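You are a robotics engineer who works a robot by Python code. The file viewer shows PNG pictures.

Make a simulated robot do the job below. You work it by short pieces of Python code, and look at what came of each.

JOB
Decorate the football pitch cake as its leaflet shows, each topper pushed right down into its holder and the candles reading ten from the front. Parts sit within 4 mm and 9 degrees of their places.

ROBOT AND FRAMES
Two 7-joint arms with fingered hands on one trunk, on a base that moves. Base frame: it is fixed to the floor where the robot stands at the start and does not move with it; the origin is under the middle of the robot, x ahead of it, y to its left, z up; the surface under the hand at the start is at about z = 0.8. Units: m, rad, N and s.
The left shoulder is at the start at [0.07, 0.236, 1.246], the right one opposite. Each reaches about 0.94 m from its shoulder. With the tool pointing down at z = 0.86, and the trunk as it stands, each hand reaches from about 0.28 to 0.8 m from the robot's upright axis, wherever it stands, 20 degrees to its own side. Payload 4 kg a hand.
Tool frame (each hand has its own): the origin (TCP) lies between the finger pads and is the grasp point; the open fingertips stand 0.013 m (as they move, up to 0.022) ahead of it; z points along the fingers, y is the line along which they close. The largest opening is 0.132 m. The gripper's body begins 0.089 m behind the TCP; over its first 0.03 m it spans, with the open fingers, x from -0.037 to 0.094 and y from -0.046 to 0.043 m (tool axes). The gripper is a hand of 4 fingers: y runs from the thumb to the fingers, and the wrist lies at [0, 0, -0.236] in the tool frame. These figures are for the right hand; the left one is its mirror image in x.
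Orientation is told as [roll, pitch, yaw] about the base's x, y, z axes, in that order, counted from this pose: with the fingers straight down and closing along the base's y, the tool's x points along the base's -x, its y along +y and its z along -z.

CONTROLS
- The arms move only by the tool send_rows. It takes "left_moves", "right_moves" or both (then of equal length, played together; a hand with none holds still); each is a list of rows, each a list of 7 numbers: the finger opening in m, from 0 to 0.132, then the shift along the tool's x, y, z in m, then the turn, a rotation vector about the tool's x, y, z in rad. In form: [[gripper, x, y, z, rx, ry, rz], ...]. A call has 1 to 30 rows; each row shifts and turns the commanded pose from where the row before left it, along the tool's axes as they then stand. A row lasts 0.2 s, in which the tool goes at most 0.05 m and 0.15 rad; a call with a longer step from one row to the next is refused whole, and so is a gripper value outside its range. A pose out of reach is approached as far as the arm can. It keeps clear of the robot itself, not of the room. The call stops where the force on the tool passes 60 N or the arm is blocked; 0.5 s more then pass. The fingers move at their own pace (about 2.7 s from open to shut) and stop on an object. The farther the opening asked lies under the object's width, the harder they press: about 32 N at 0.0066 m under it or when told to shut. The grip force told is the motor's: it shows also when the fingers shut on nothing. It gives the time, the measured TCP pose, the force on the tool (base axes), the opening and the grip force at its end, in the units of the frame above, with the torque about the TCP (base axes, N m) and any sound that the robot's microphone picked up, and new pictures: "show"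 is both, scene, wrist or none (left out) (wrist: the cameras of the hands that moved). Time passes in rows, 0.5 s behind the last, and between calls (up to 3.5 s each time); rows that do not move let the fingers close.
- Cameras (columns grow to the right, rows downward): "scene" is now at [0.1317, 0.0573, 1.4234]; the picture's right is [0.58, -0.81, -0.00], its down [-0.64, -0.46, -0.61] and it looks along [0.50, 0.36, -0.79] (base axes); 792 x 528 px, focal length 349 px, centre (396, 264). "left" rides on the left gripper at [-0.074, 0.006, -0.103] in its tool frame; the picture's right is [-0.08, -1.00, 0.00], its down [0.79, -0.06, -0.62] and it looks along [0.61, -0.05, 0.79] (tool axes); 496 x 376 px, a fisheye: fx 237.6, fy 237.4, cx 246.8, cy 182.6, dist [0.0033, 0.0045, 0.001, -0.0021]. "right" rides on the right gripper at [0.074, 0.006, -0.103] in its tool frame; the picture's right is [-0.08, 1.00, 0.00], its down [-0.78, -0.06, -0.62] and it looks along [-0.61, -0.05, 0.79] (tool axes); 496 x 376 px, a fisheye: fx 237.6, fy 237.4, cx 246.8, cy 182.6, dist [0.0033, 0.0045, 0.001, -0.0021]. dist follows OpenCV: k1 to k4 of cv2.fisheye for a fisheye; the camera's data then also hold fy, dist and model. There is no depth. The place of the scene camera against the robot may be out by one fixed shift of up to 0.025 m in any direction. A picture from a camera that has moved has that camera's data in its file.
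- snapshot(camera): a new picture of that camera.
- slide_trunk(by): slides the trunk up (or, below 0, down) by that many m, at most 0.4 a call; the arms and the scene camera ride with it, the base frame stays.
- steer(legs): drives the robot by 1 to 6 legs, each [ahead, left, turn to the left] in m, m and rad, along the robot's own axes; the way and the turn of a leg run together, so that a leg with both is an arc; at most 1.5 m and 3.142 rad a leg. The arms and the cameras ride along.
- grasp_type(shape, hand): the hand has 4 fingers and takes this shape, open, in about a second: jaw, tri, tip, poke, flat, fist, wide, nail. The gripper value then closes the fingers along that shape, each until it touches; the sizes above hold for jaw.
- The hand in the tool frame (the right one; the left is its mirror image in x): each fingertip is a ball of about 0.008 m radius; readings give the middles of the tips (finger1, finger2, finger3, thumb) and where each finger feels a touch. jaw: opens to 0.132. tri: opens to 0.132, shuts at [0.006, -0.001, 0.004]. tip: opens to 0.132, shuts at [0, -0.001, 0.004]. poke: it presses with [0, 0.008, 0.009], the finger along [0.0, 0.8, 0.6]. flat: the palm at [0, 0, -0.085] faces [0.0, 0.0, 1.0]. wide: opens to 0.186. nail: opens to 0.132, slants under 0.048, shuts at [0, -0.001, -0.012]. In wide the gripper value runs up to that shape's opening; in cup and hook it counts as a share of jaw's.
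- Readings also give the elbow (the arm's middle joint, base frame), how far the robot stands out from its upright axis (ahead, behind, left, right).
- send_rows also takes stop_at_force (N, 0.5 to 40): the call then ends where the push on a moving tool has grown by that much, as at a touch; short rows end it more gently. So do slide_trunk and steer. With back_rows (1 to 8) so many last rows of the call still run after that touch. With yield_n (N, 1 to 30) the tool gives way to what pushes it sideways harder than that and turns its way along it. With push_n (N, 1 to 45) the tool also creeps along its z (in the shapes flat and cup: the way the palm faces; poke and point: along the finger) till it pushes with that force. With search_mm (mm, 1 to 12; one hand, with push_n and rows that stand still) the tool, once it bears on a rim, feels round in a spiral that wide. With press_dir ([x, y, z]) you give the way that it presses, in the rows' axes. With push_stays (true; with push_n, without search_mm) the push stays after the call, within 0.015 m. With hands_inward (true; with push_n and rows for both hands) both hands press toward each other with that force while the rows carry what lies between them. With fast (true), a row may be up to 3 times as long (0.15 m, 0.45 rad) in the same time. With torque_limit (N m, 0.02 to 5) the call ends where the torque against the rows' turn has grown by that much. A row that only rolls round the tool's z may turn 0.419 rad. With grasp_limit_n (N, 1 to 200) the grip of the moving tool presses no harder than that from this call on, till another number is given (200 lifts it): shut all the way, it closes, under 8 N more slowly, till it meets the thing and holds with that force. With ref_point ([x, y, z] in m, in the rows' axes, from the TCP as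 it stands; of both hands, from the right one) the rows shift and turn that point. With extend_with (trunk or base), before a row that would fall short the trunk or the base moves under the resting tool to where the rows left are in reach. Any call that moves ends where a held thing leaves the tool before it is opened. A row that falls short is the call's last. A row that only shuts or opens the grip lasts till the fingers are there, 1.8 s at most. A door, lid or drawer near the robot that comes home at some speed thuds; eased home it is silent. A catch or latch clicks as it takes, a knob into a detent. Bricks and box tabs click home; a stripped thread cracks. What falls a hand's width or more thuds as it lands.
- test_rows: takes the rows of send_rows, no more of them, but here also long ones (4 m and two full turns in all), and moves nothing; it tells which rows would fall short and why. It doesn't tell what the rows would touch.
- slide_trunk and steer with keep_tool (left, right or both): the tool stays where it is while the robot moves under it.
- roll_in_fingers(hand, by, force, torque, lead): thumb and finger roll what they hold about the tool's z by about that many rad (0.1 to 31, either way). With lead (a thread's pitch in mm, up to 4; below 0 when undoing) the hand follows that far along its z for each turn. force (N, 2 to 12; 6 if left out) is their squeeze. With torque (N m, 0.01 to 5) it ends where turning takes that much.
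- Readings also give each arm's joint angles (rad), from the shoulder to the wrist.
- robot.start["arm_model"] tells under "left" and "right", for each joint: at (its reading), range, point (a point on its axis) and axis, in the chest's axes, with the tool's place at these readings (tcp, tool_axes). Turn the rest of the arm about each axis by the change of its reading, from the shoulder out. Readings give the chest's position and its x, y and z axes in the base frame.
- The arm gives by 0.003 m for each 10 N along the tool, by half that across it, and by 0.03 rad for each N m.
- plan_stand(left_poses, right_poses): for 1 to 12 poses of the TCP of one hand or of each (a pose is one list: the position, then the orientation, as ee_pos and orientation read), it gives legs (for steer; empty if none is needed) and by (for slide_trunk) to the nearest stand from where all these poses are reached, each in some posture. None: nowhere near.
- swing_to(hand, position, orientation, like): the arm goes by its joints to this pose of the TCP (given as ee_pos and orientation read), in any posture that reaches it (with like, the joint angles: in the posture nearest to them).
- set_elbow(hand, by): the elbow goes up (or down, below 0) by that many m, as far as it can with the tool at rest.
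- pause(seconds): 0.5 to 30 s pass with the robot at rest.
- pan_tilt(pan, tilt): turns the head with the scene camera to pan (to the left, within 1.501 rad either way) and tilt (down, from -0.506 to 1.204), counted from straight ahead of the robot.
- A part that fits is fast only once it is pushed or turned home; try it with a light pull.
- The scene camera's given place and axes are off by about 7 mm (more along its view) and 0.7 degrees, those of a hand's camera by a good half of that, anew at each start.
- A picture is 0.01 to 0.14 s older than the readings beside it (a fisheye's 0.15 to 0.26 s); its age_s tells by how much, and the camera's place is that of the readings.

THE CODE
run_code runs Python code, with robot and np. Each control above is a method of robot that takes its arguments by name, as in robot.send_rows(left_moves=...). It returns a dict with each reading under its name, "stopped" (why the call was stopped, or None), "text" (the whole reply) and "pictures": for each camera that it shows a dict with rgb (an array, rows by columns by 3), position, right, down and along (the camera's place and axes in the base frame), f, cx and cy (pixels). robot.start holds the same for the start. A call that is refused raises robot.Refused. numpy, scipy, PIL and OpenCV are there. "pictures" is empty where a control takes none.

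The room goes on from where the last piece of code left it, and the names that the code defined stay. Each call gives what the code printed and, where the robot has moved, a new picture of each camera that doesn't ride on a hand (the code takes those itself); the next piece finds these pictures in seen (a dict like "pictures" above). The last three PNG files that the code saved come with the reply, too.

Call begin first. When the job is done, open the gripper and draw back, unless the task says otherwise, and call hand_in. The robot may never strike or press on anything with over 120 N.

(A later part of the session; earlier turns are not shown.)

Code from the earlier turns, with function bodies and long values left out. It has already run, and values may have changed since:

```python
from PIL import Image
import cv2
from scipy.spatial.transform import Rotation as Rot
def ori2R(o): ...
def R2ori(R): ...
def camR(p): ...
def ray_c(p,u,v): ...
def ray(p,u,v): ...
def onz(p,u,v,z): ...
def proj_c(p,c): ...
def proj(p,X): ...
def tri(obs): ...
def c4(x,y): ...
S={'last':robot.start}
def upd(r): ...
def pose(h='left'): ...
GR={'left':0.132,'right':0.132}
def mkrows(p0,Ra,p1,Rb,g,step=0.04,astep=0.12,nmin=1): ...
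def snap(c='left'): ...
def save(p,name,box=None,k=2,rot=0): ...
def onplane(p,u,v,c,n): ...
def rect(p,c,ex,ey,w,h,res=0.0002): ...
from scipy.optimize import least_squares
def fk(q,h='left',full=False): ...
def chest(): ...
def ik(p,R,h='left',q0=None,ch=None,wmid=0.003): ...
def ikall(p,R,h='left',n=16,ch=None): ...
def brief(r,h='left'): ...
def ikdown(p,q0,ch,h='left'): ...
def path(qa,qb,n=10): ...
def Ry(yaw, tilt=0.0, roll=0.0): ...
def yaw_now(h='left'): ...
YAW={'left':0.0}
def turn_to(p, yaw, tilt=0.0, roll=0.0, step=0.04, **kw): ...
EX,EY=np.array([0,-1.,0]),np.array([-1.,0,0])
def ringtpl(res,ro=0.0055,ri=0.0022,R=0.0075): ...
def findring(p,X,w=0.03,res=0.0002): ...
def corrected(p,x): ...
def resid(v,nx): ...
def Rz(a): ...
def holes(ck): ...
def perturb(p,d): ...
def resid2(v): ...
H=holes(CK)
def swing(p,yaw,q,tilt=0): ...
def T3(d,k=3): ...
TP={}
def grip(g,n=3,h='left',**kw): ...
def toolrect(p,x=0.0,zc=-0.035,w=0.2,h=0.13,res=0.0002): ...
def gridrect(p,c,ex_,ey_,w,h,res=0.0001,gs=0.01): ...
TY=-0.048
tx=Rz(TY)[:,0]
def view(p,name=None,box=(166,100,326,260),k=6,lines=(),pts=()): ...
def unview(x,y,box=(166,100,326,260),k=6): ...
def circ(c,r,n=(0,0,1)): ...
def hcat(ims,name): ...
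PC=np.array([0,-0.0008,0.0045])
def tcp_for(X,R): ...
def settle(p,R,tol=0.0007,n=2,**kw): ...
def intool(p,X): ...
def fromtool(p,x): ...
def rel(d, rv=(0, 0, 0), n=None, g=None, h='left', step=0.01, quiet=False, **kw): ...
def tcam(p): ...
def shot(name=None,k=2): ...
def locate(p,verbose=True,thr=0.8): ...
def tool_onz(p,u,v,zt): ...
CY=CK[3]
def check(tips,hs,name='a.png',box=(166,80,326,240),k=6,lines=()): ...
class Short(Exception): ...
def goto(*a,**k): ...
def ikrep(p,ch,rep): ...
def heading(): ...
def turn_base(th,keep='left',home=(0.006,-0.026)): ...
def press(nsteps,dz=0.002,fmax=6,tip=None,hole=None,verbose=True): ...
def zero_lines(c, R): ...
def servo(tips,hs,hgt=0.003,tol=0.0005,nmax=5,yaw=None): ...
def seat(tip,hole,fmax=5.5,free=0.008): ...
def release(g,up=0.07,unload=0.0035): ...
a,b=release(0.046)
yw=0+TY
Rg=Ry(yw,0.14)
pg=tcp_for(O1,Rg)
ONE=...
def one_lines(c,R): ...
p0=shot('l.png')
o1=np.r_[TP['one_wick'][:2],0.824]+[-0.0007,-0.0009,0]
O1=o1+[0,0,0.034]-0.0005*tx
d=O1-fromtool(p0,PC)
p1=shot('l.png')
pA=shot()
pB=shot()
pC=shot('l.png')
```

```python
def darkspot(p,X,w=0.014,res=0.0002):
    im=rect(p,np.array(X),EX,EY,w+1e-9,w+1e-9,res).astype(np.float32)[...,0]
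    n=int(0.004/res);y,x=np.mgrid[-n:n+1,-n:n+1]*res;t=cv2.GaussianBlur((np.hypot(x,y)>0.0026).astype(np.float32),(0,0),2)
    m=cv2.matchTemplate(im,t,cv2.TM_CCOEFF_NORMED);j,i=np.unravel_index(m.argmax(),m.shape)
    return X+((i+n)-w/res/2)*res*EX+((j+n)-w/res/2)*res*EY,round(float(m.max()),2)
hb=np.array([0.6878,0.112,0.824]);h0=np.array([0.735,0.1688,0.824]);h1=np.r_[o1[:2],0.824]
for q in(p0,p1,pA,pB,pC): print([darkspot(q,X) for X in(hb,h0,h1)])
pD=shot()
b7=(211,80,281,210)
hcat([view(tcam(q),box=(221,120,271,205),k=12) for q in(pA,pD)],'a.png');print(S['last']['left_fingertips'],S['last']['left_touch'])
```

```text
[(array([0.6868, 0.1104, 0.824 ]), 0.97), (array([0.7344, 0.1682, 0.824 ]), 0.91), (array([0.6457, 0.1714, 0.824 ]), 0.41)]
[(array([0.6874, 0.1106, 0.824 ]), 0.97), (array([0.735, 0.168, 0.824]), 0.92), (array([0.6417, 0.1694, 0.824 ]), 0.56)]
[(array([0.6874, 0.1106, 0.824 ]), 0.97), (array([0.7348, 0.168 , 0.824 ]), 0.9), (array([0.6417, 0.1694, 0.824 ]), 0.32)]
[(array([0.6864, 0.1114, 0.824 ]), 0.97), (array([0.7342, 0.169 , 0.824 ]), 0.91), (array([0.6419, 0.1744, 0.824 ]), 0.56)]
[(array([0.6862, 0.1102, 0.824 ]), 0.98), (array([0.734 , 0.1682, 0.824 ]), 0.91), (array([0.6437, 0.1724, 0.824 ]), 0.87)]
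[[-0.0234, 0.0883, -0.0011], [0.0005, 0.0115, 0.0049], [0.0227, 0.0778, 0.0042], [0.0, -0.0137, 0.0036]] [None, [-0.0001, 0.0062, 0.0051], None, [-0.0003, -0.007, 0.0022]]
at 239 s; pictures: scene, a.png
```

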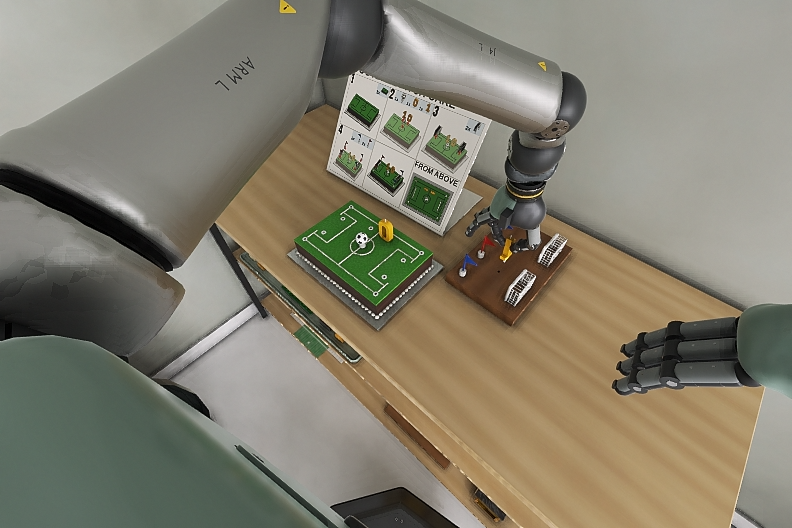

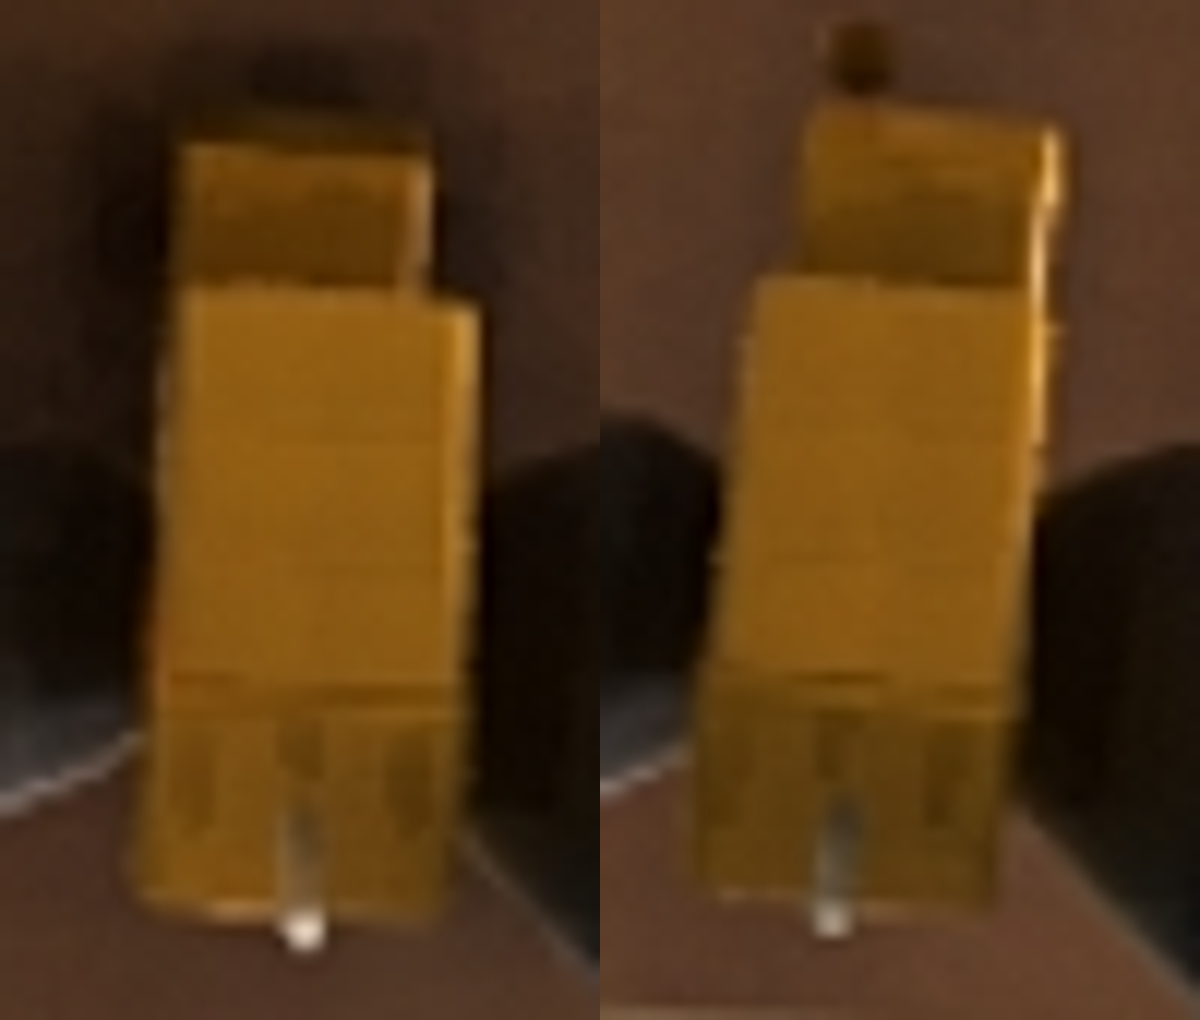

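```python
o1=np.array([0.6447,0.1725,0.824]);b12=(221,120)
fa=[(303,930),(137,900),(440,922),(182,286),(478,305),(183,143),(430,157)];hz=[.060,.052,.052,.041,.041,.009,.009]
M1=np.array([(onz(pA,*unview(*u,b12,12),0.824+z)-o1)@Rz(TY) for u,z in zip(fa,hz)]);print(M1*1000)
def fitpose(p,M,uv,t0,R0_,st=0.003,sr=0.1):
    q=tcam(p);uv=np.array(uv);st=np.ones(3)*st
    f=lambda d:np.r_[((proj(q,(t0+d[:3])+M@(Rot.from_rotvec(d[3:]).as_matrix()@R0_).T)-uv)/0.4).ravel(),d[:3]/st,d[3:]/sr]
    s_=least_squares(f,np.zeros(6),x_scale=0.001);print('fit d',s_.x,'rms px',np.sqrt(np.mean(s_.fun[:-6]**2))*0.4)
    return t0+s_.x[:3],Rot.from_rotvec(s_.x[3:]).as_matrix()@R0_
tA,RA=intool(pA,o1),pA['tR'].T@Rz(TY)
fd=[(232,917),(98,890),(395,910),(162,275),(455,295),(210,135),(465,150)]
tO,RO=fitpose(pD,M1,[unview(*u,b12,12) for u in fd],tA,RA,st=np.array([0.002,0.005,0.0007]))
TIP=tO+RO@[0,0,-0.017];print(tA,tO,TIP)
Rg=Rz(CY+np.pi/2)@RO.T;print(R2ori(Rg))
rel([0,0,0.055],step=0.015)
turn_to([0.58,0.30,0.975],0.8,0.14,step=0.03)
goto(H['c1']+[0,0,0.066]-Rg@TIP,Rg,step=0.03);YAW['left']=yaw_now()
goto(H['c1']+[0,0,0.014]-Rg@TIP,Rg,step=0.01)
LN1=[(np.array(L),c_) for L,c_ in one_lines(tO,RO)]
p,D=check([TIP],['c1'],box=(186,90,306,210),k=8,lines=LN1)
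view(tcam(p),'b.png',box=(221,120,271,205),k=12,pts=[(tO+M1@RO.T,'red')])
```

```text
[[ 0.3227 -0.8466 60.    ]
 [-3.9924  5.2417 52.    ]
 [-4.1398 -6.7477 52.    ]
 [17.5492  5.0945 41.    ]
 [17.6655 -6.5715 41.    ]
 [13.3197  5.6211  9.    ]
 [13.5523 -6.7915  9.    ]]
fit d [-0.0005 -0.0024  0.0001  0.0776 -0.0048 -0.0204] rms px 0.3227527374233068
[ 0.0036 -0.0006  0.0374] [ 0.0031 -0.003   0.0375] [ 0.0054 -0.0043  0.0543]
[ 0.0769 -0.1369  1.5197]
t=240.5 stop=None pos=[0.6427, 0.1719, 0.9729] ori=[0.002, -0.137, -0.043] F=[0.3, -0.3, -0.4] T=[-0.01, 0.0, -0.01] gap=0.0102 gf=10.3 q=[1.874, 0.237, -2.154, 1.306, -1.059, 0.302, -2.225]
    left_touch : [None, [0.0003, 0.0058, 0.0056], None, [-0.0003, -0.0071, 0.0027]]
t=242.7 stop=None pos=[0.5814, 0.3009, 0.9733] ori=[-0.003, -0.138, 0.797] F=[1.0, 0.1, 0.7] T=[-0.05, 0.0, 0.01] gap=0.0102 gf=10.1 q=[1.878, 0.557, -2.08, 1.532, -1.236, 0.131, -1.532]
    left_touch : [None, [0.0, 0.0061, 0.005], None, [-0.0001, -0.0065, 0.0029]]
t=244.7 stop=None pos=[0.5401, 0.457, 0.9777] ori=[0.078, -0.133, 1.52] F=[-0.8, -0.4, -0.5] T=[0.0, -0.02, 0.0] gap=0.0102 gf=9.8 q=[1.885, 0.702, -2.162, 1.299, -1.382, 0.232, -1.213]
    left_touch : [None, [0.0003, 0.0055, 0.0056], None, [-0.0003, -0.0067, 0.0037]]
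t=247.1 stop=None pos=[0.5413, 0.4549, 0.9248] ori=[0.071, -0.141, 1.518] F=[-0.4, -0.6, -0.2] T=[0.01, 0.0, 0.04] gap=0.0102 gf=10.3 q=[1.798, 0.686, -2.192, 1.286, -1.279, 0.195, -1.18]
    left_touch : [None, [-0.0001, 0.0065, 0.0043], None, [0.0004, -0.0068, 0.0034]]
rings ['BL', 'BR', 'FL', 'gLB', 'gLF', 'gRB'] d(mm,mrad) [-0.6 -0.  -0.4 -0.3  2.4 -1.7] rms 0.08
c1 hole - tip (mm) [  0.31   0.19 -14.18]
ori [ 0.0733 -0.1383  1.5184]
at 248 s; pictures: scene, l.png, a.png, b.png
```

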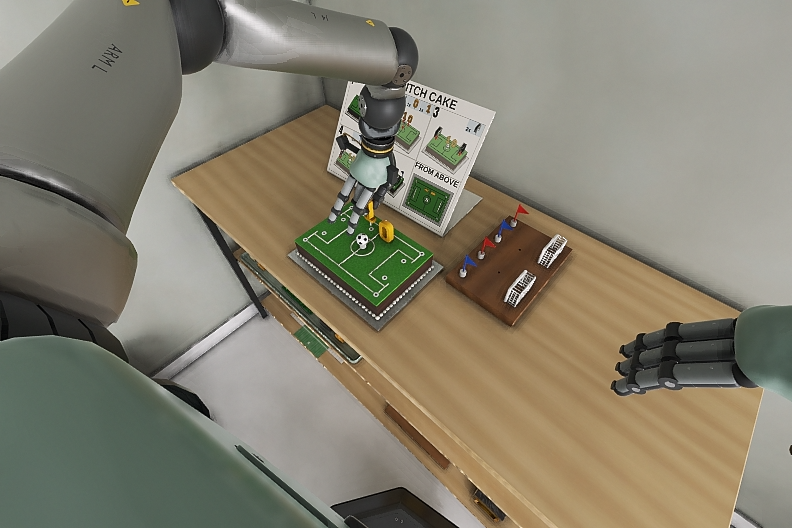

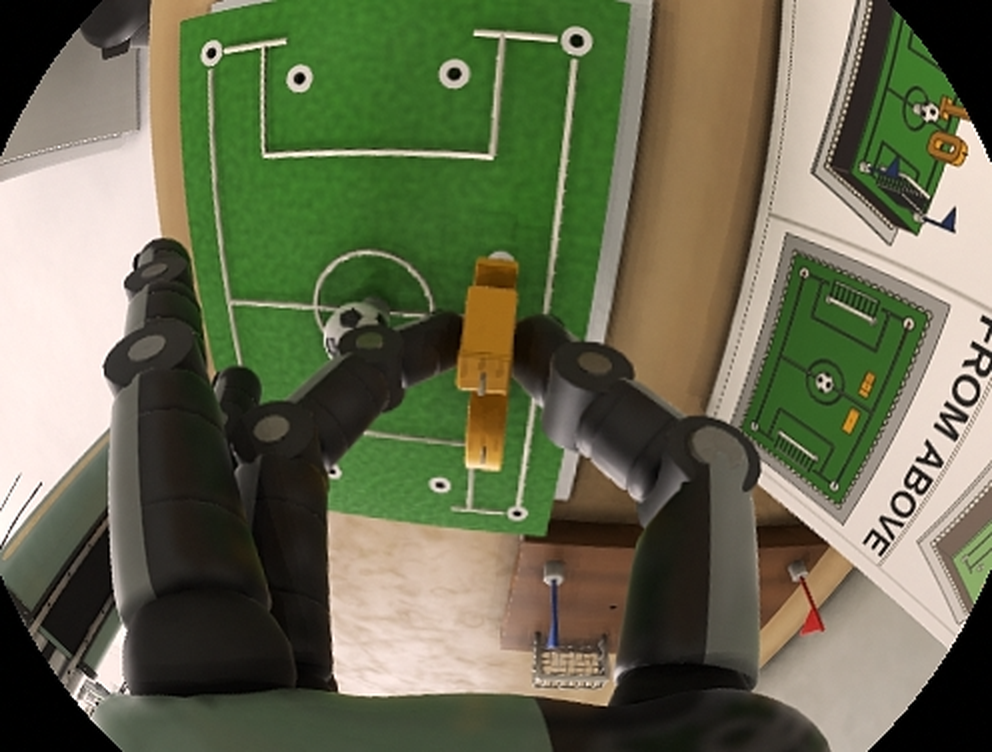

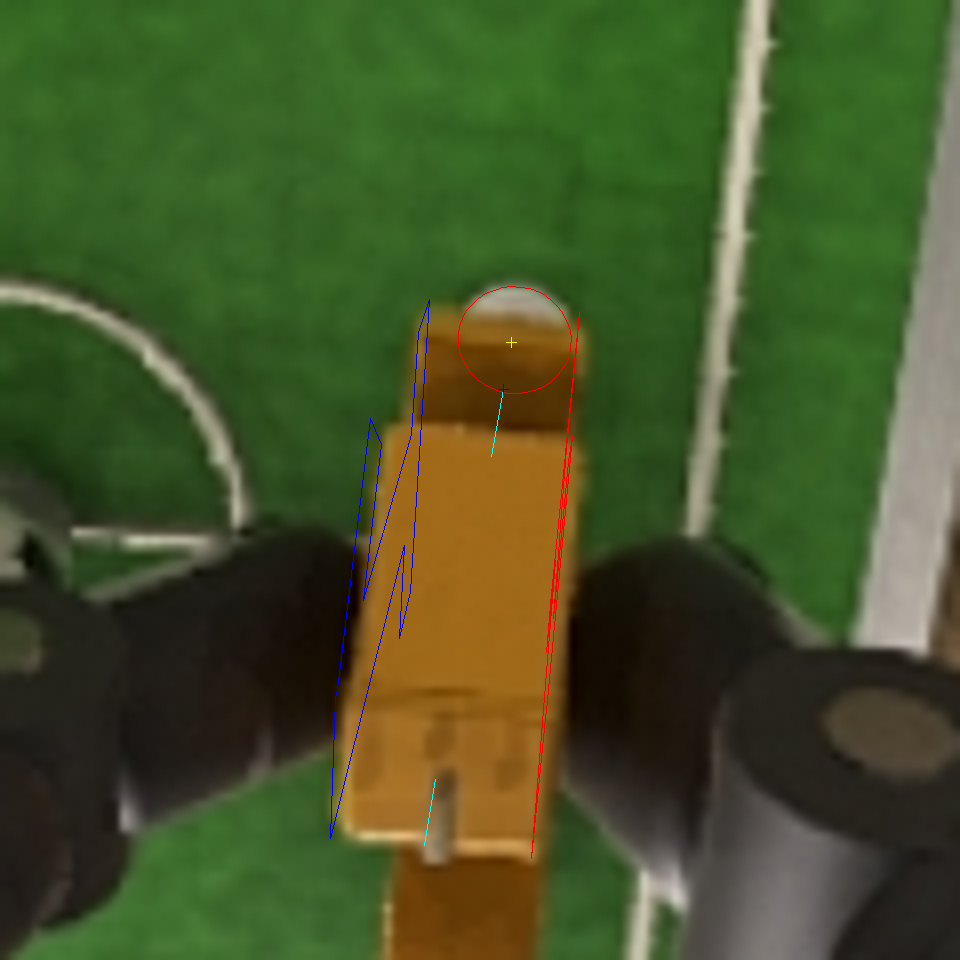

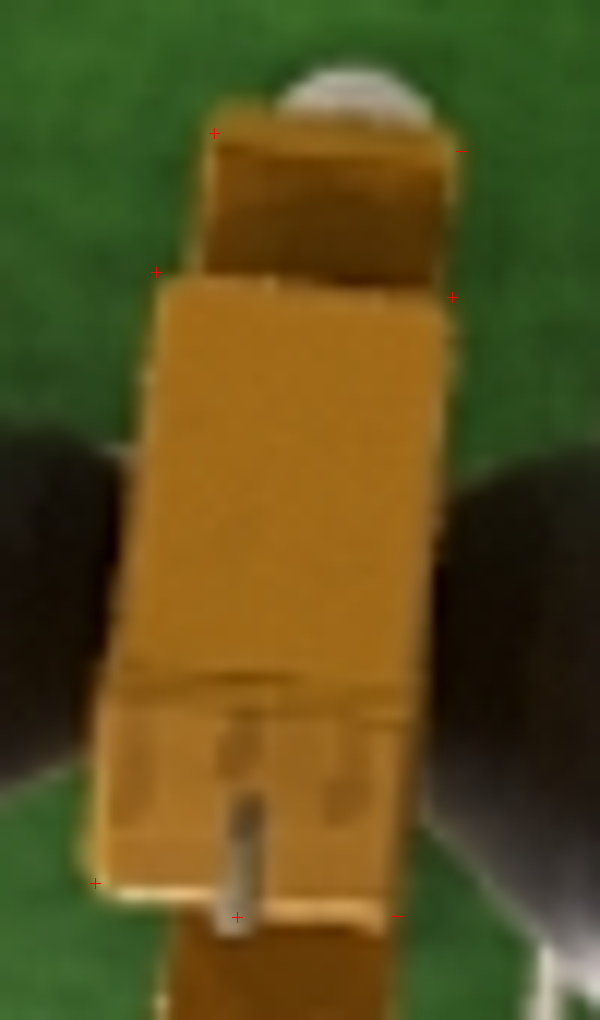

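```python
TIP=tO+RO@[0.0003,-0.0006,-0.017]
fin=H['c1']+[0,0,-0.018]-Rg@TIP
for t in S['last']['left_fingertips']: print(np.linalg.norm(fin+Rg@t-(H['C']+[0,0,0.024]))-0.021)
p=servo([TIP],['c1'])
r=rel([0,0,-0.009],step=0.0015,stop_at_force=2.5)
p,D=check([TIP],['c1'],box=(186,90,306,210),k=8,lines=LN1);print(S['last']['left_mean force'])
view(tcam(p),'b.png',box=(221,120,271,205),k=12,pts=[(tO+M1@RO.T,'red')])
```

```text
0.04164023689511598
0.024906740102370328
0.008298798312826785
0.0477801398727459
servo [ -0.24  -0.05 -11.12] 0
servo [-0.35 -0.13 -0.27] 0
t=251.6 stop=None pos=[0.542, 0.4551, 0.9051] ori=[0.073, -0.14, 1.518] F=[0.4, 0.2, -0.7] T=[-0.01, 0.01, -0.02] gap=0.0102 gf=10.6 q=[1.758, 0.675, -2.194, 1.264, -1.248, 0.185, -1.18]
    left_touch : [None, [-0.0004, 0.0067, 0.0053], None, [0.0, -0.0066, 0.0035]]
rings ['BL', 'BR', 'FL', 'gLB', 'gLF', 'gRB'] d(mm,mrad) [ 1.3 -0.2 -0.  -1.1  0.9  0.7] rms 0.07
c1 hole - tip (mm) [-0.89  0.23  5.69]
ori [ 0.0746 -0.1379  1.518 ]
[-0.06, 0.01, 0.31]
at 252 s; pictures: scene, l.png, a.png, b.png
```

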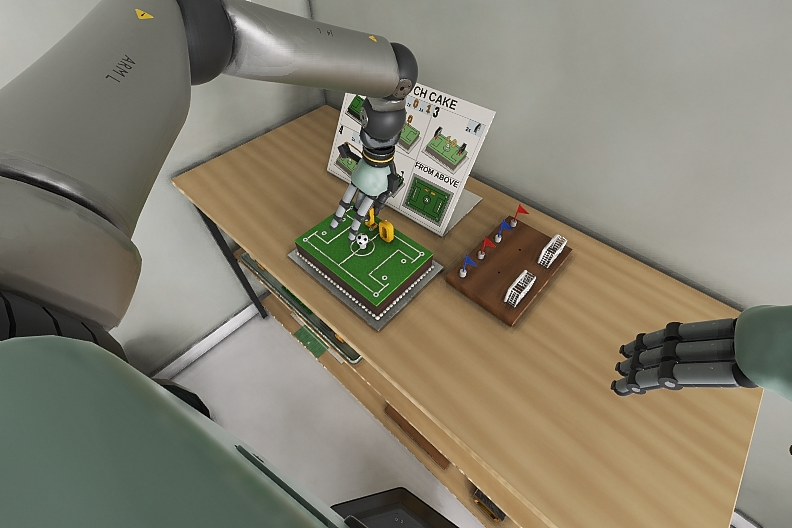

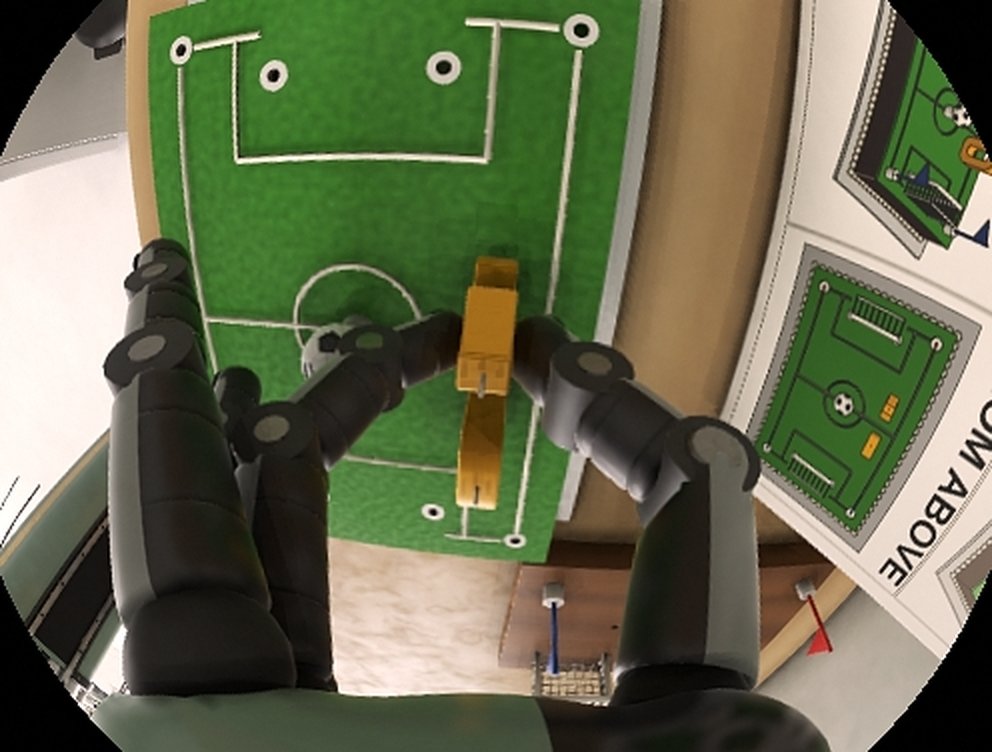

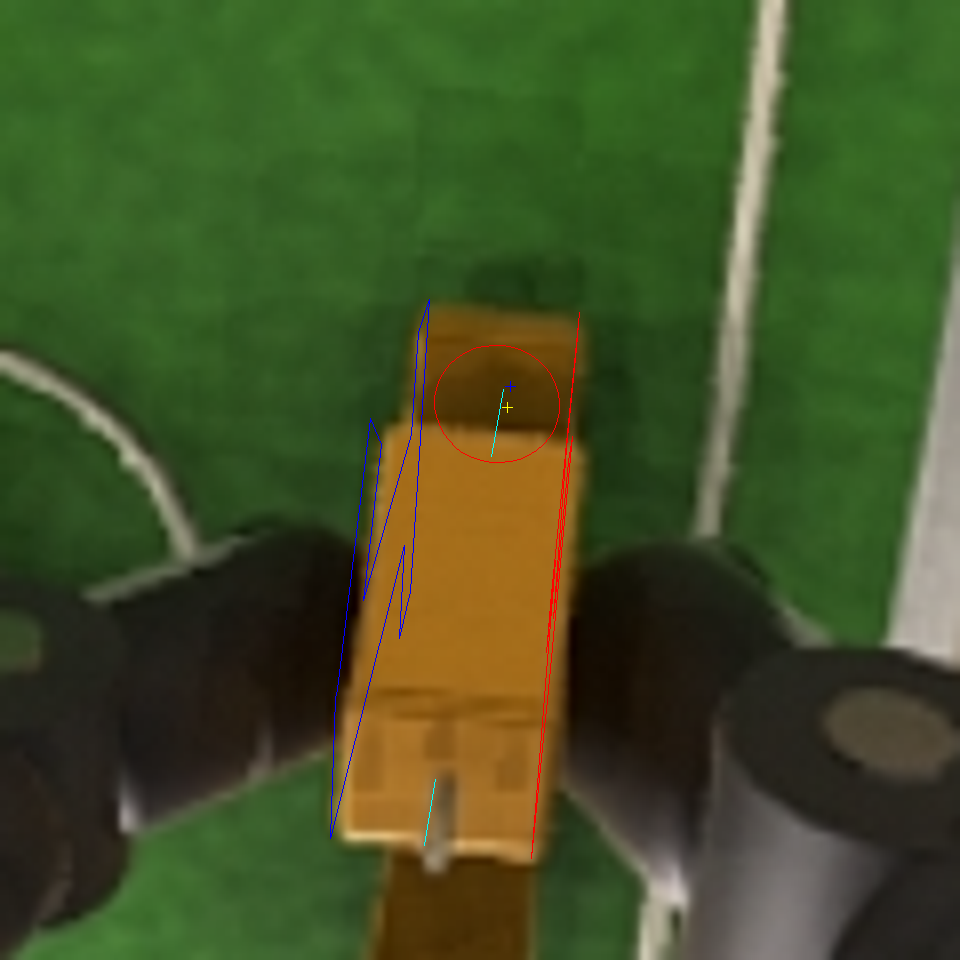

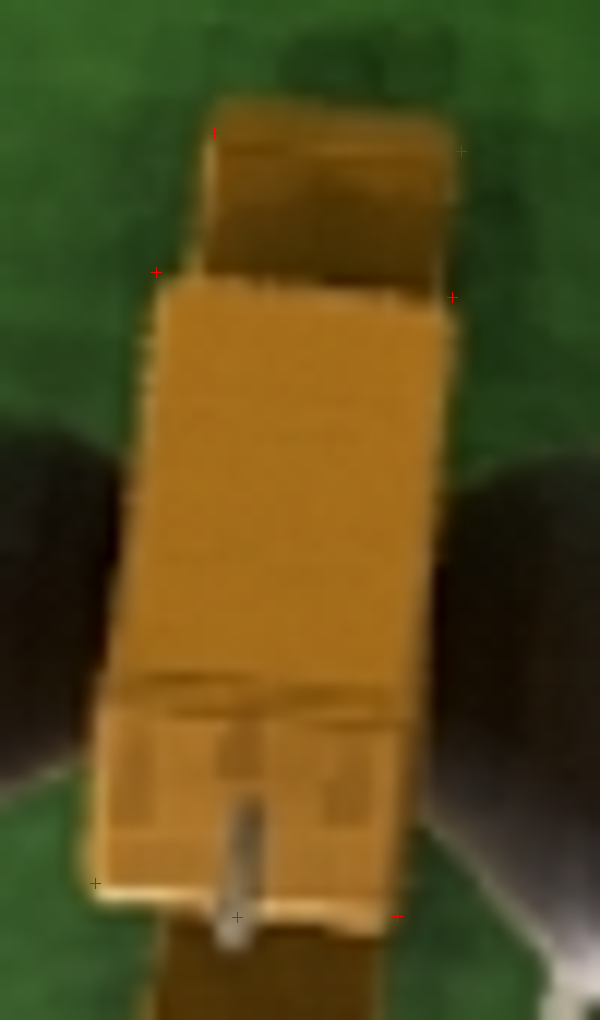

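```python
rel([-0.0005,0,0],quiet=True)
p=seat(TIP,'c1')
view(p,'a.png',box=(186,90,306,210),k=8,lines=one_lines(H['c1']-[0,0,0.001],Rz(CY+np.pi/2)))
```

```text
stop None
0 z 0.8964 F [ 0.27 -0.09  0.21] hole-tip [-0.2  0.3 15.1] stop None {} [[0.0007, 0.0058, 0.0047], [0.0003, -0.0066, 0.0035]]
1 z 0.8949 F [0.04 0.25 0.29] hole-tip [ 0.3  0.1 16.4] stop None {} [[0.001, 0.0055, 0.0054], [-0.0002, -0.007, 0.0037]]
2 z 0.8934 F [0.18 0.65 0.43] hole-tip [ 0.4  0.4 17.6] stop None {} [[-0.0002, 0.006, 0.0045], [0.0001, -0.0069, 0.0037]]
3 z 0.8929 F [-0.07  0.26  2.45] hole-tip [ 0.2  0.3 17.9] stop None {} [[0.0001, 0.0058, 0.0052], [0.0004, -0.0068, 0.0026]]
4 z 0.8918 F [-0.03  0.83  4.76] hole-tip [ 0.3  0.3 18.2] stop None {} [[0.0009, 0.0059, 0.0045], [-0.0001, -0.0067, 0.0027]]
5 z 0.8913 F [-0.11  0.24  6.24] hole-tip [ 0.2  0.2 18.5] stop None {} [[0.0002, 0.0059, 0.0042], [0.0008, -0.0074, 0.0023]]
at 262 s; pictures: scene, a.png
```

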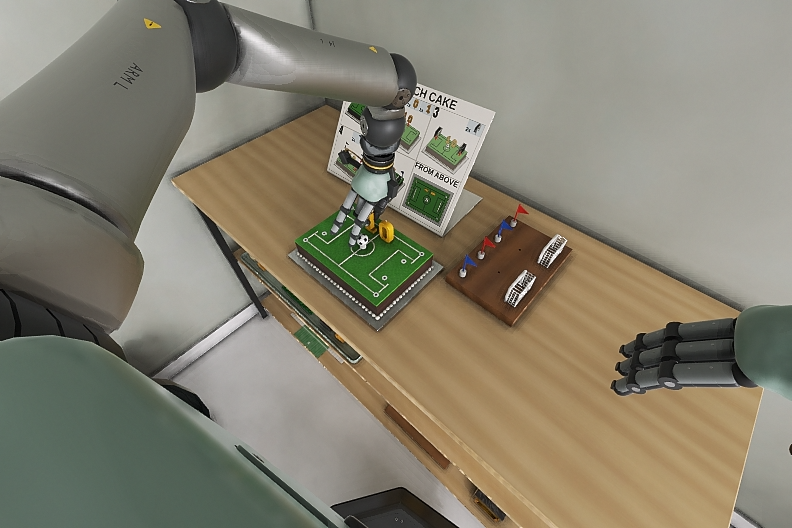

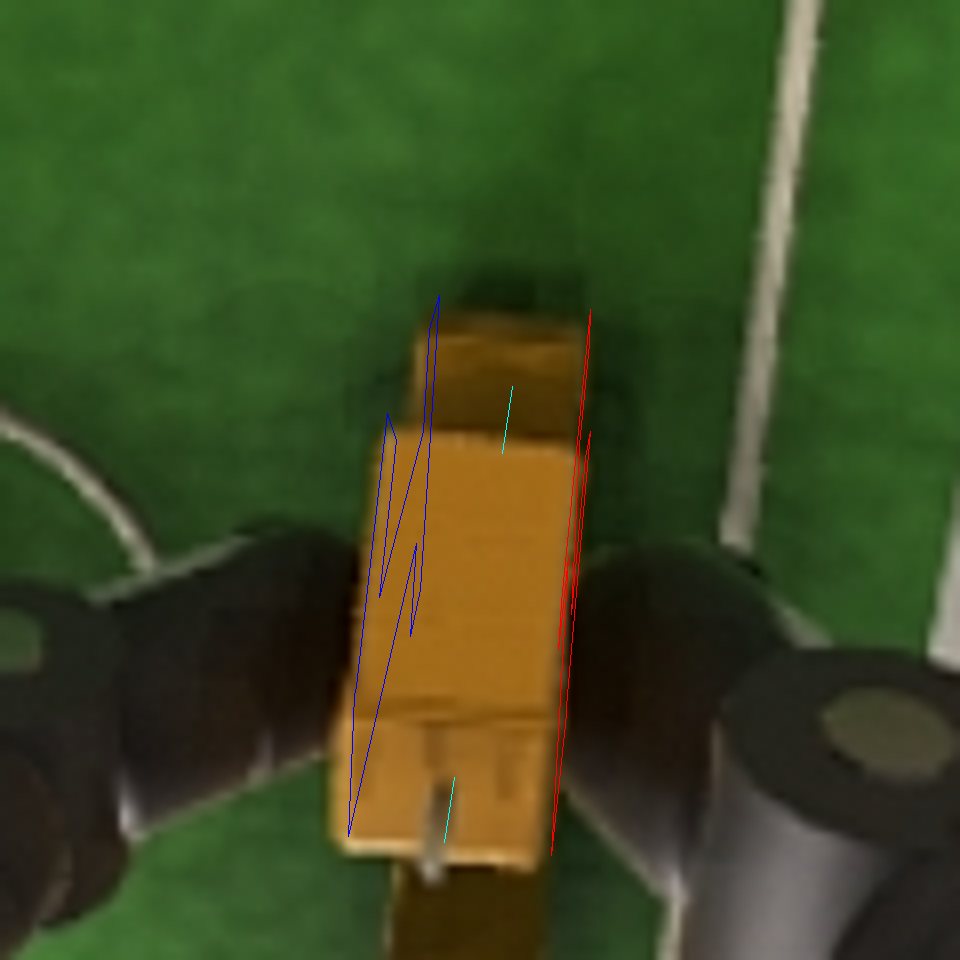

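```python
a,b=release(0.024,up=0.075)
hcat([view(q,box=(186,60,306,250),k=5,lines=one_lines(H['c1']-[0,0,0.001],Rz(CY+np.pi/2))) for q in(a,b)],'a.png')
def goal_lines(c,R):
    # c: bottom, midway between the posts; R: columns = along the bar, toward the open side, up
    f=lambda L:[c+R@np.array(x)*0.001 for x in L]
    return [(f([(-30,0,0),(-30,0,43),(30,0,43),(30,0,0)]),'red'),(f([(-30,-23,0),(-30,-23,43),(30,-23,43),(30,-23,0)]),'blue'),(f([(-30,0,43),(-30,-23,43)]),'blue'),(f([(30,0,43),(30,-23,43)]),'blue'),(f([(-30,0,0),(-30,0,-17)]),'cyan'),(f([(30,0,0),(30,0,-17)]),'cyan')]
g1=np.r_[((TP['g1_barF']+TP['g1_barB'])/2)[:2],0.824];g2=np.r_[((TP['g2_barF']+TP['g2_barB'])/2)[:2],0.824];print(g1,g2)
GR['left']=0.078
yw=np.pi/2+TY;Rg=Ry(yw)
GP=np.array([0,-0.0115,0.028])
G=g1+Rz(TY)@GP;pg=tcp_for(G,Rg)
turn_to([0.58,0.28,0.97],yw,step=0.03)
turn_to(pg+[0,0,0.09],yw,step=0.03)
goto(pg+[0,0,0.05],Rg,step=0.015)
p0=shot('l.png');view(p0,'b.png',box=(156,60,336,220),lines=goal_lines(g1,Rz(TY)))
```

```text
F before opening [0.93, 0.35, 2.21]
gap 0.0234 gf 0.1 F [-0.9, -0.8, -0.4] T [-0.02, -0.01, 0.01] tips [[-0.0229, 0.102, -0.0121], [-0.0002, 0.0201, 0.0056], [0.0234, 0.1002, -0.0103], [0.0009, -0.0222, 0.0037]] {} None
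t=268.7 stop=None pos=[0.5403, 0.4548, 0.9677] ori=[0.073, -0.142, 1.52] F=[0.0, 0.2, 0.1] T=[0.0, 0.02, -0.01] gap=0.0234 gf=0.1 q=[1.866, 0.7, -2.162, 1.304, -1.361, 0.215, -1.199]
[0.6186 0.1239 0.824 ] [0.7568 0.1178 0.824 ]
t=271.5 stop=None pos=[0.5805, 0.2808, 0.9696] ori=[0.005, -0.002, 1.527] F=[0.0, -0.6, 0.3] T=[0.03, 0.03, 0.01] gap=0.0781 gf=0.1 q=[1.845, 0.503, -2.066, 1.401, -1.255, 0.297, -0.873]
t=273.9 stop=None pos=[0.6173, 0.1108, 0.9481] ori=[-0.005, 0.003, 1.519] F=[-0.4, 0.2, -0.4] T=[0.01, -0.02, 0.01] gap=0.0781 gf=0.1 q=[1.733, 0.105, -1.991, 1.134, -1.26, 0.312, -0.719]
t=275.5 stop=None pos=[0.6173, 0.1137, 0.9044] ori=[0.004, 0.003, 1.519] F=[0.1, 0.5, 0.4] T=[-0.03, 0.08, -0.03] gap=0.0782 gf=0.1 q=[1.665, 0.086, -2.039, 1.091, -1.196, 0.291, -0.724]
at 276 s; pictures: scene, a.png, l.png, b.png
```

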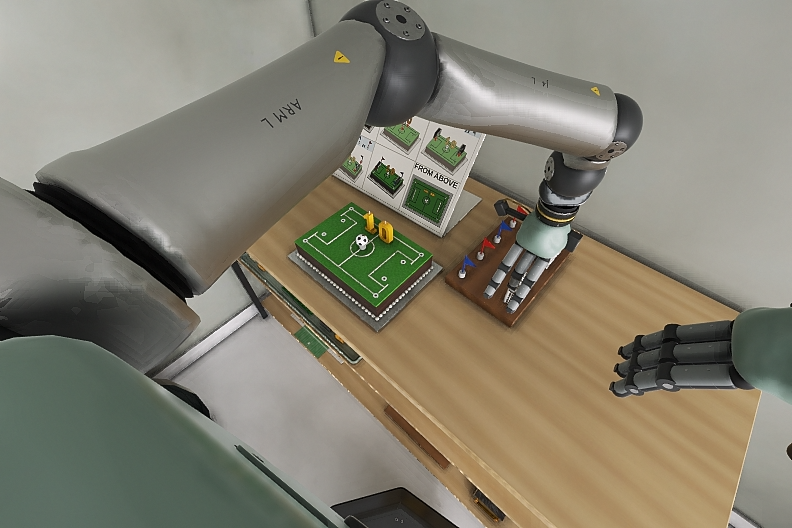

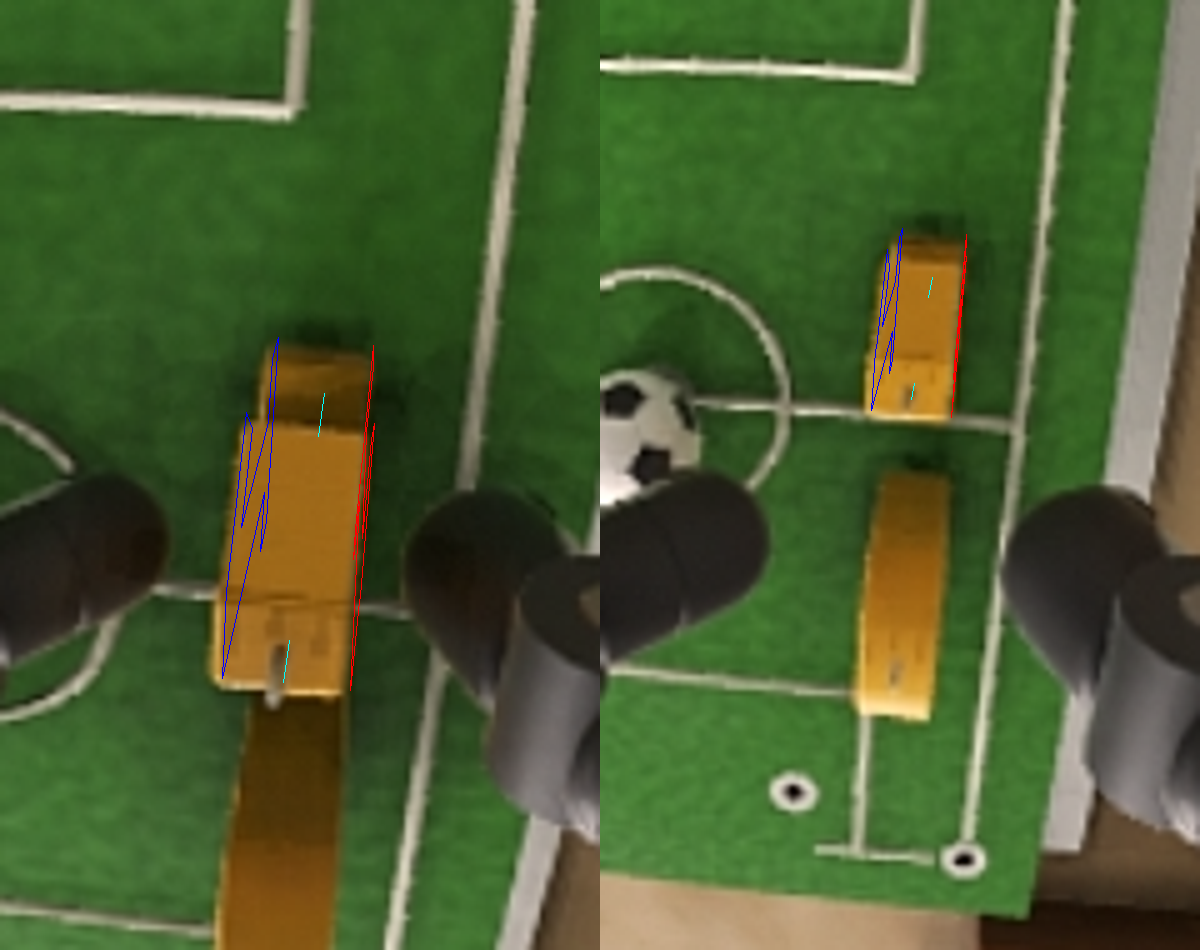

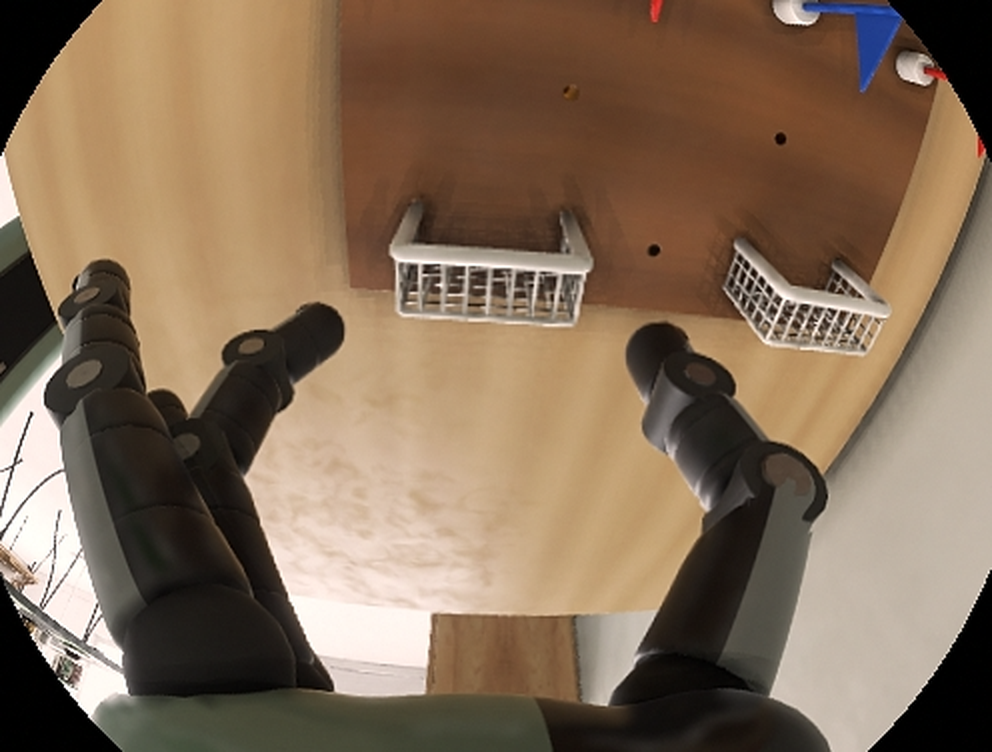

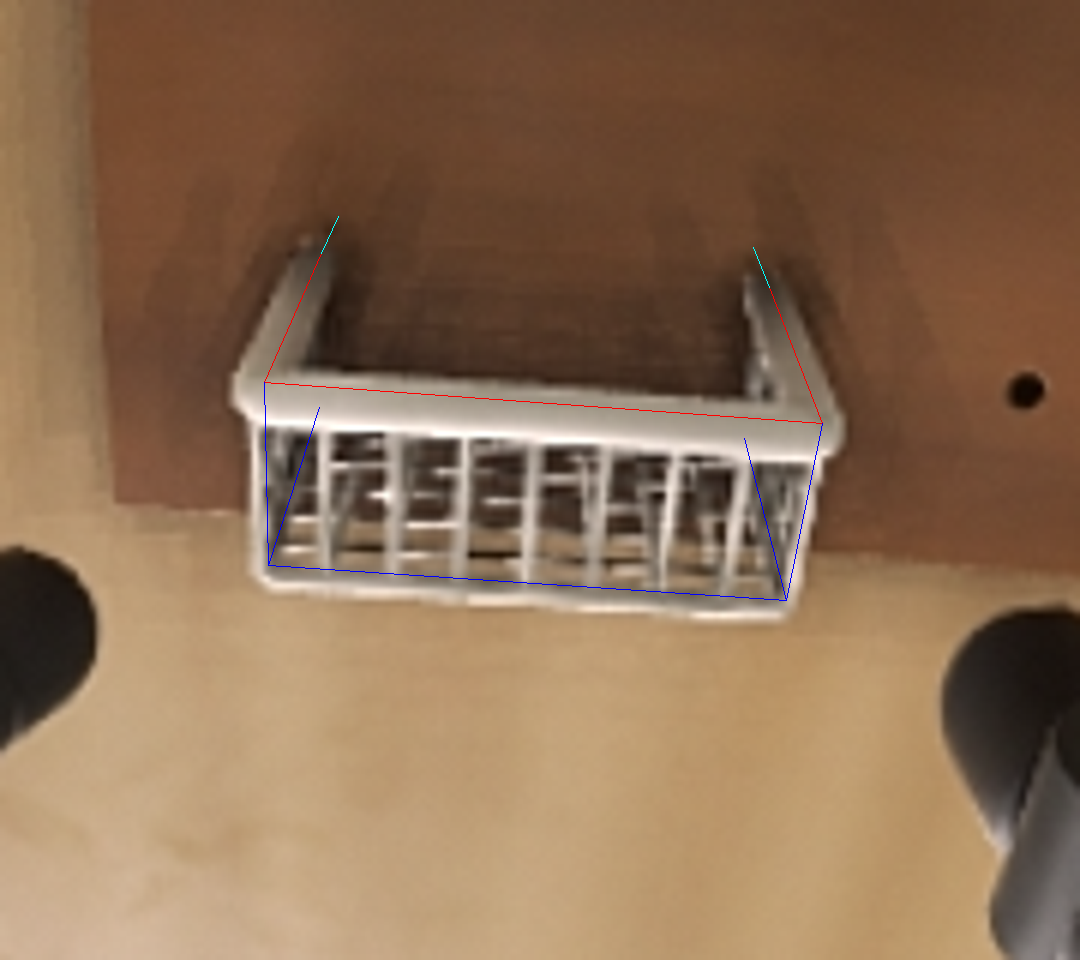

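```python
g1c=g1+[-0.0004,-0.001,0];G=g1c+Rz(TY)@GP
d=G-fromtool(p0,PC);print(d)
rel([d[0],d[1],-0.01]);r=rel([0,0,d[2]+0.01],step=0.004,stop_at_force=2)
p1=shot('l.png');view(p1,'a.png',box=(146,90,346,250),lines=goal_lines(g1c,Rz(TY)),pts=[(fromtool(p1,PC),'black'),(G,'green')]);print(intool(p1,G)-PC)
```

```text
[ 0.0002 -0.0017 -0.0501]
t=276.9 stop=None pos=[0.6169, 0.112, 0.8953] ori=[0.002, 0.003, 1.519] F=[-0.3, 0.2, -1.0] T=[-0.01, 0.03, 0.02] gap=0.0782 gf=0.0 q=[1.644, 0.077, -2.046, 1.075, -1.182, 0.283, -0.726]
t=279.6 stop=None pos=[0.6163, 0.1103, 0.8548] ori=[0.004, 0.003, 1.519] F=[0.5, -0.4, -0.6] T=[-0.03, -0.05, -0.02] gap=0.0782 gf=0.2 q=[1.573, 0.049, -2.075, 1.009, -1.133, 0.264, -0.745]
[ 0.0008  0.0001 -0.0006]
at 280 s; pictures: scene, l.png, a.png
```

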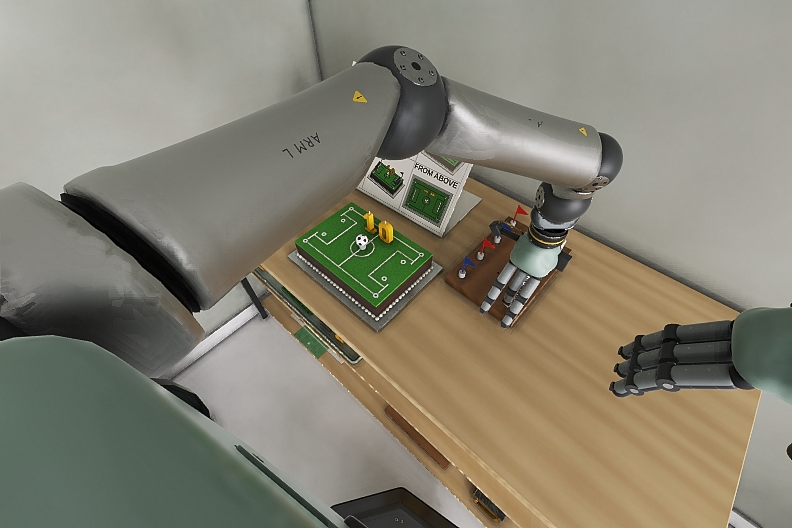

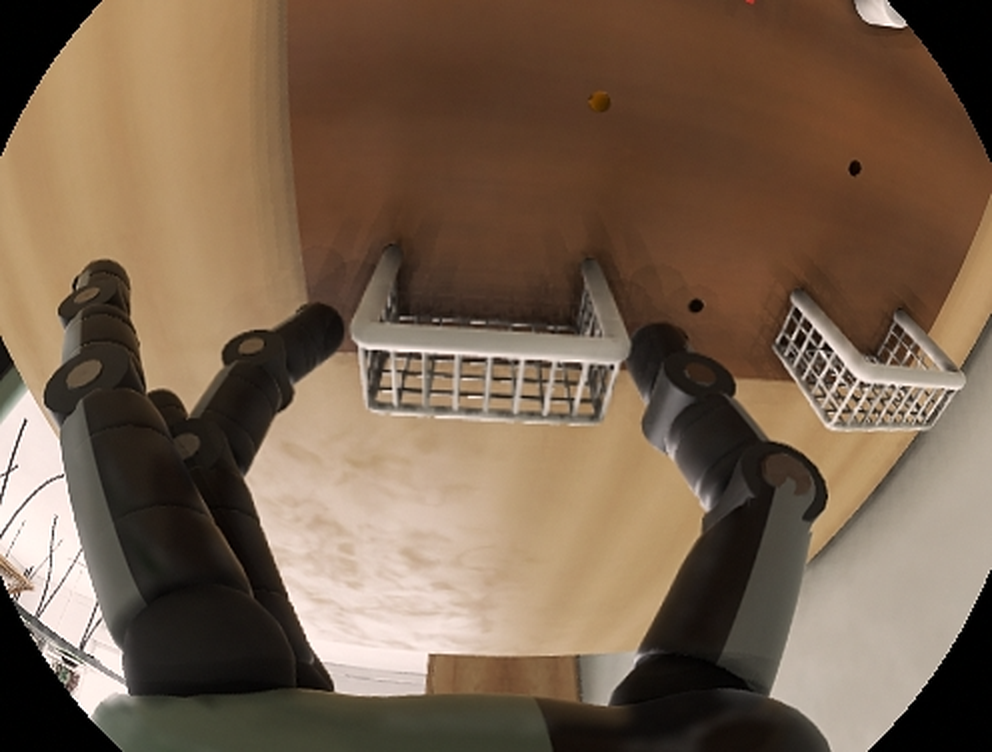

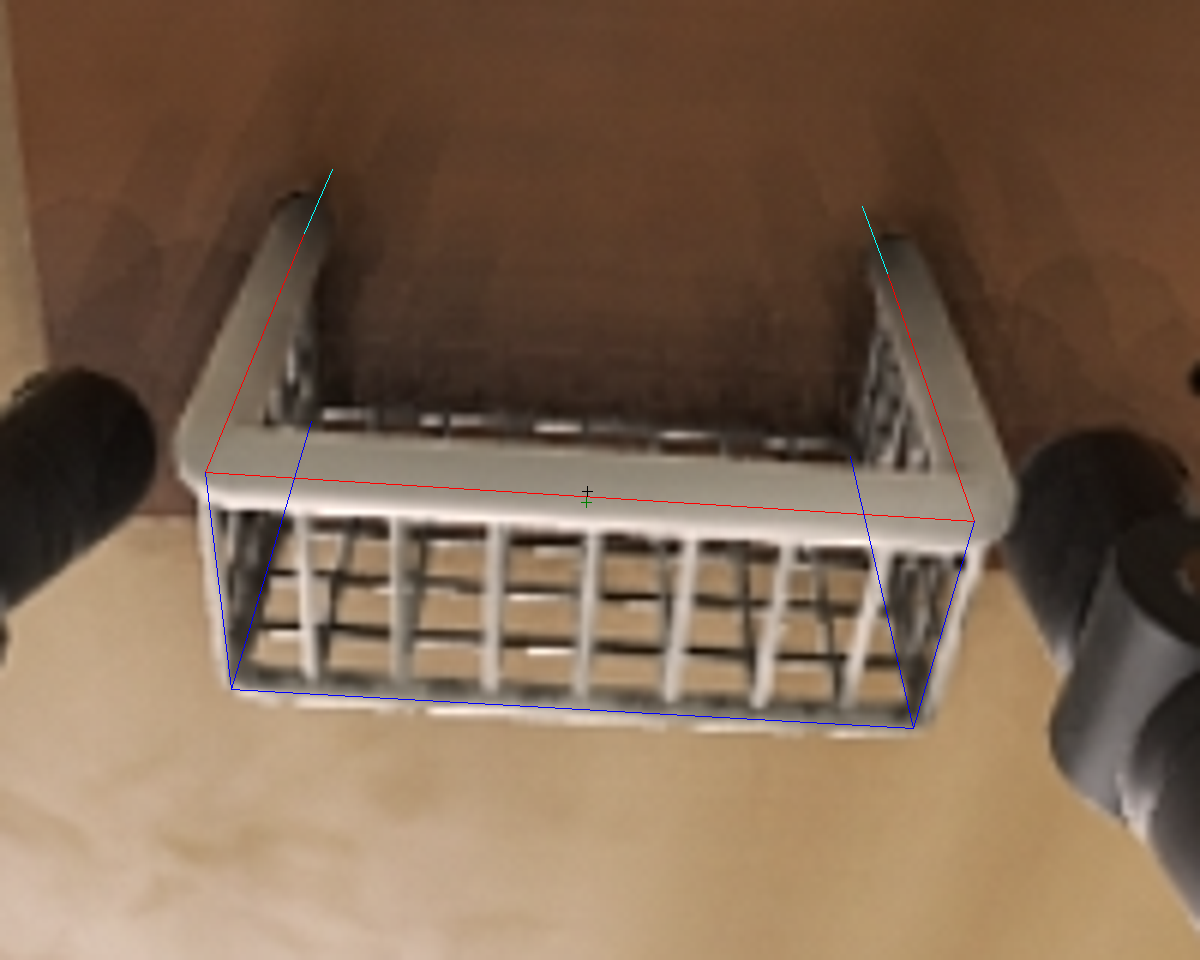

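```python
rel([0.0005,0,0],quiet=True)
r=grip(0.052,n=4,grasp_limit_n=8)
pA=shot()
r=rel([0,0,0.02],step=0.003,stop_at_force=4);pB=shot()
r=rel([0,0,0.03],step=0.005,stop_at_force=4);pC=shot('l.png')
o=Image.new('RGB',(1020,1320))
for i,q in enumerate((pA,pC)): o.paste(view(tcam(q),box=(161,110,331,220),k=6,pts=[(PC,'blue')]),(0,660*i))
o.save('a.png')
```

```text
gap 0.0607 gf 8.3 F [0.1, 0.1, -0.1] T [-0.02, 0.0, 0.02] tips [[-0.0232, 0.0816, 0.0021], [-0.0002, 0.0377, 0.005], [0.0226, 0.0829, 0.003], [-0.0002, -0.0406, 0.004]] {'left_touch': [None, [-0.0001, 0.0319, 0.005], None, [-0.0003, -0.0341, 0.0043]]} None
t=284.6 stop=None pos=[0.6174, 0.1111, 0.8757] ori=[0.002, 0.003, 1.519] F=[-0.5, -0.1, 0.4] T=[-0.03, -0.02, 0.01] gap=0.0609 gf=7.9 q=[1.607, 0.063, -2.058, 1.038, -1.159, 0.271, -0.74]
    left_touch : [None, [-0.0001, 0.0318, 0.0054], None, [-0.0004, -0.0341, 0.0037]]
t=287.0 stop=None pos=[0.6166, 0.1127, 0.9056] ori=[0.002, 0.003, 1.519] F=[0.0, 0.0, -0.7] T=[0.01, 0.02, 0.01] gap=0.0614 gf=7.6 q=[1.658, 0.082, -2.032, 1.084, -1.201, 0.286, -0.728]
    left_touch : [None, [-0.0001, 0.0323, 0.0054], None, [-0.0001, -0.0343, 0.0033]]
at 288 s; pictures: scene, l.png, a.png
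```

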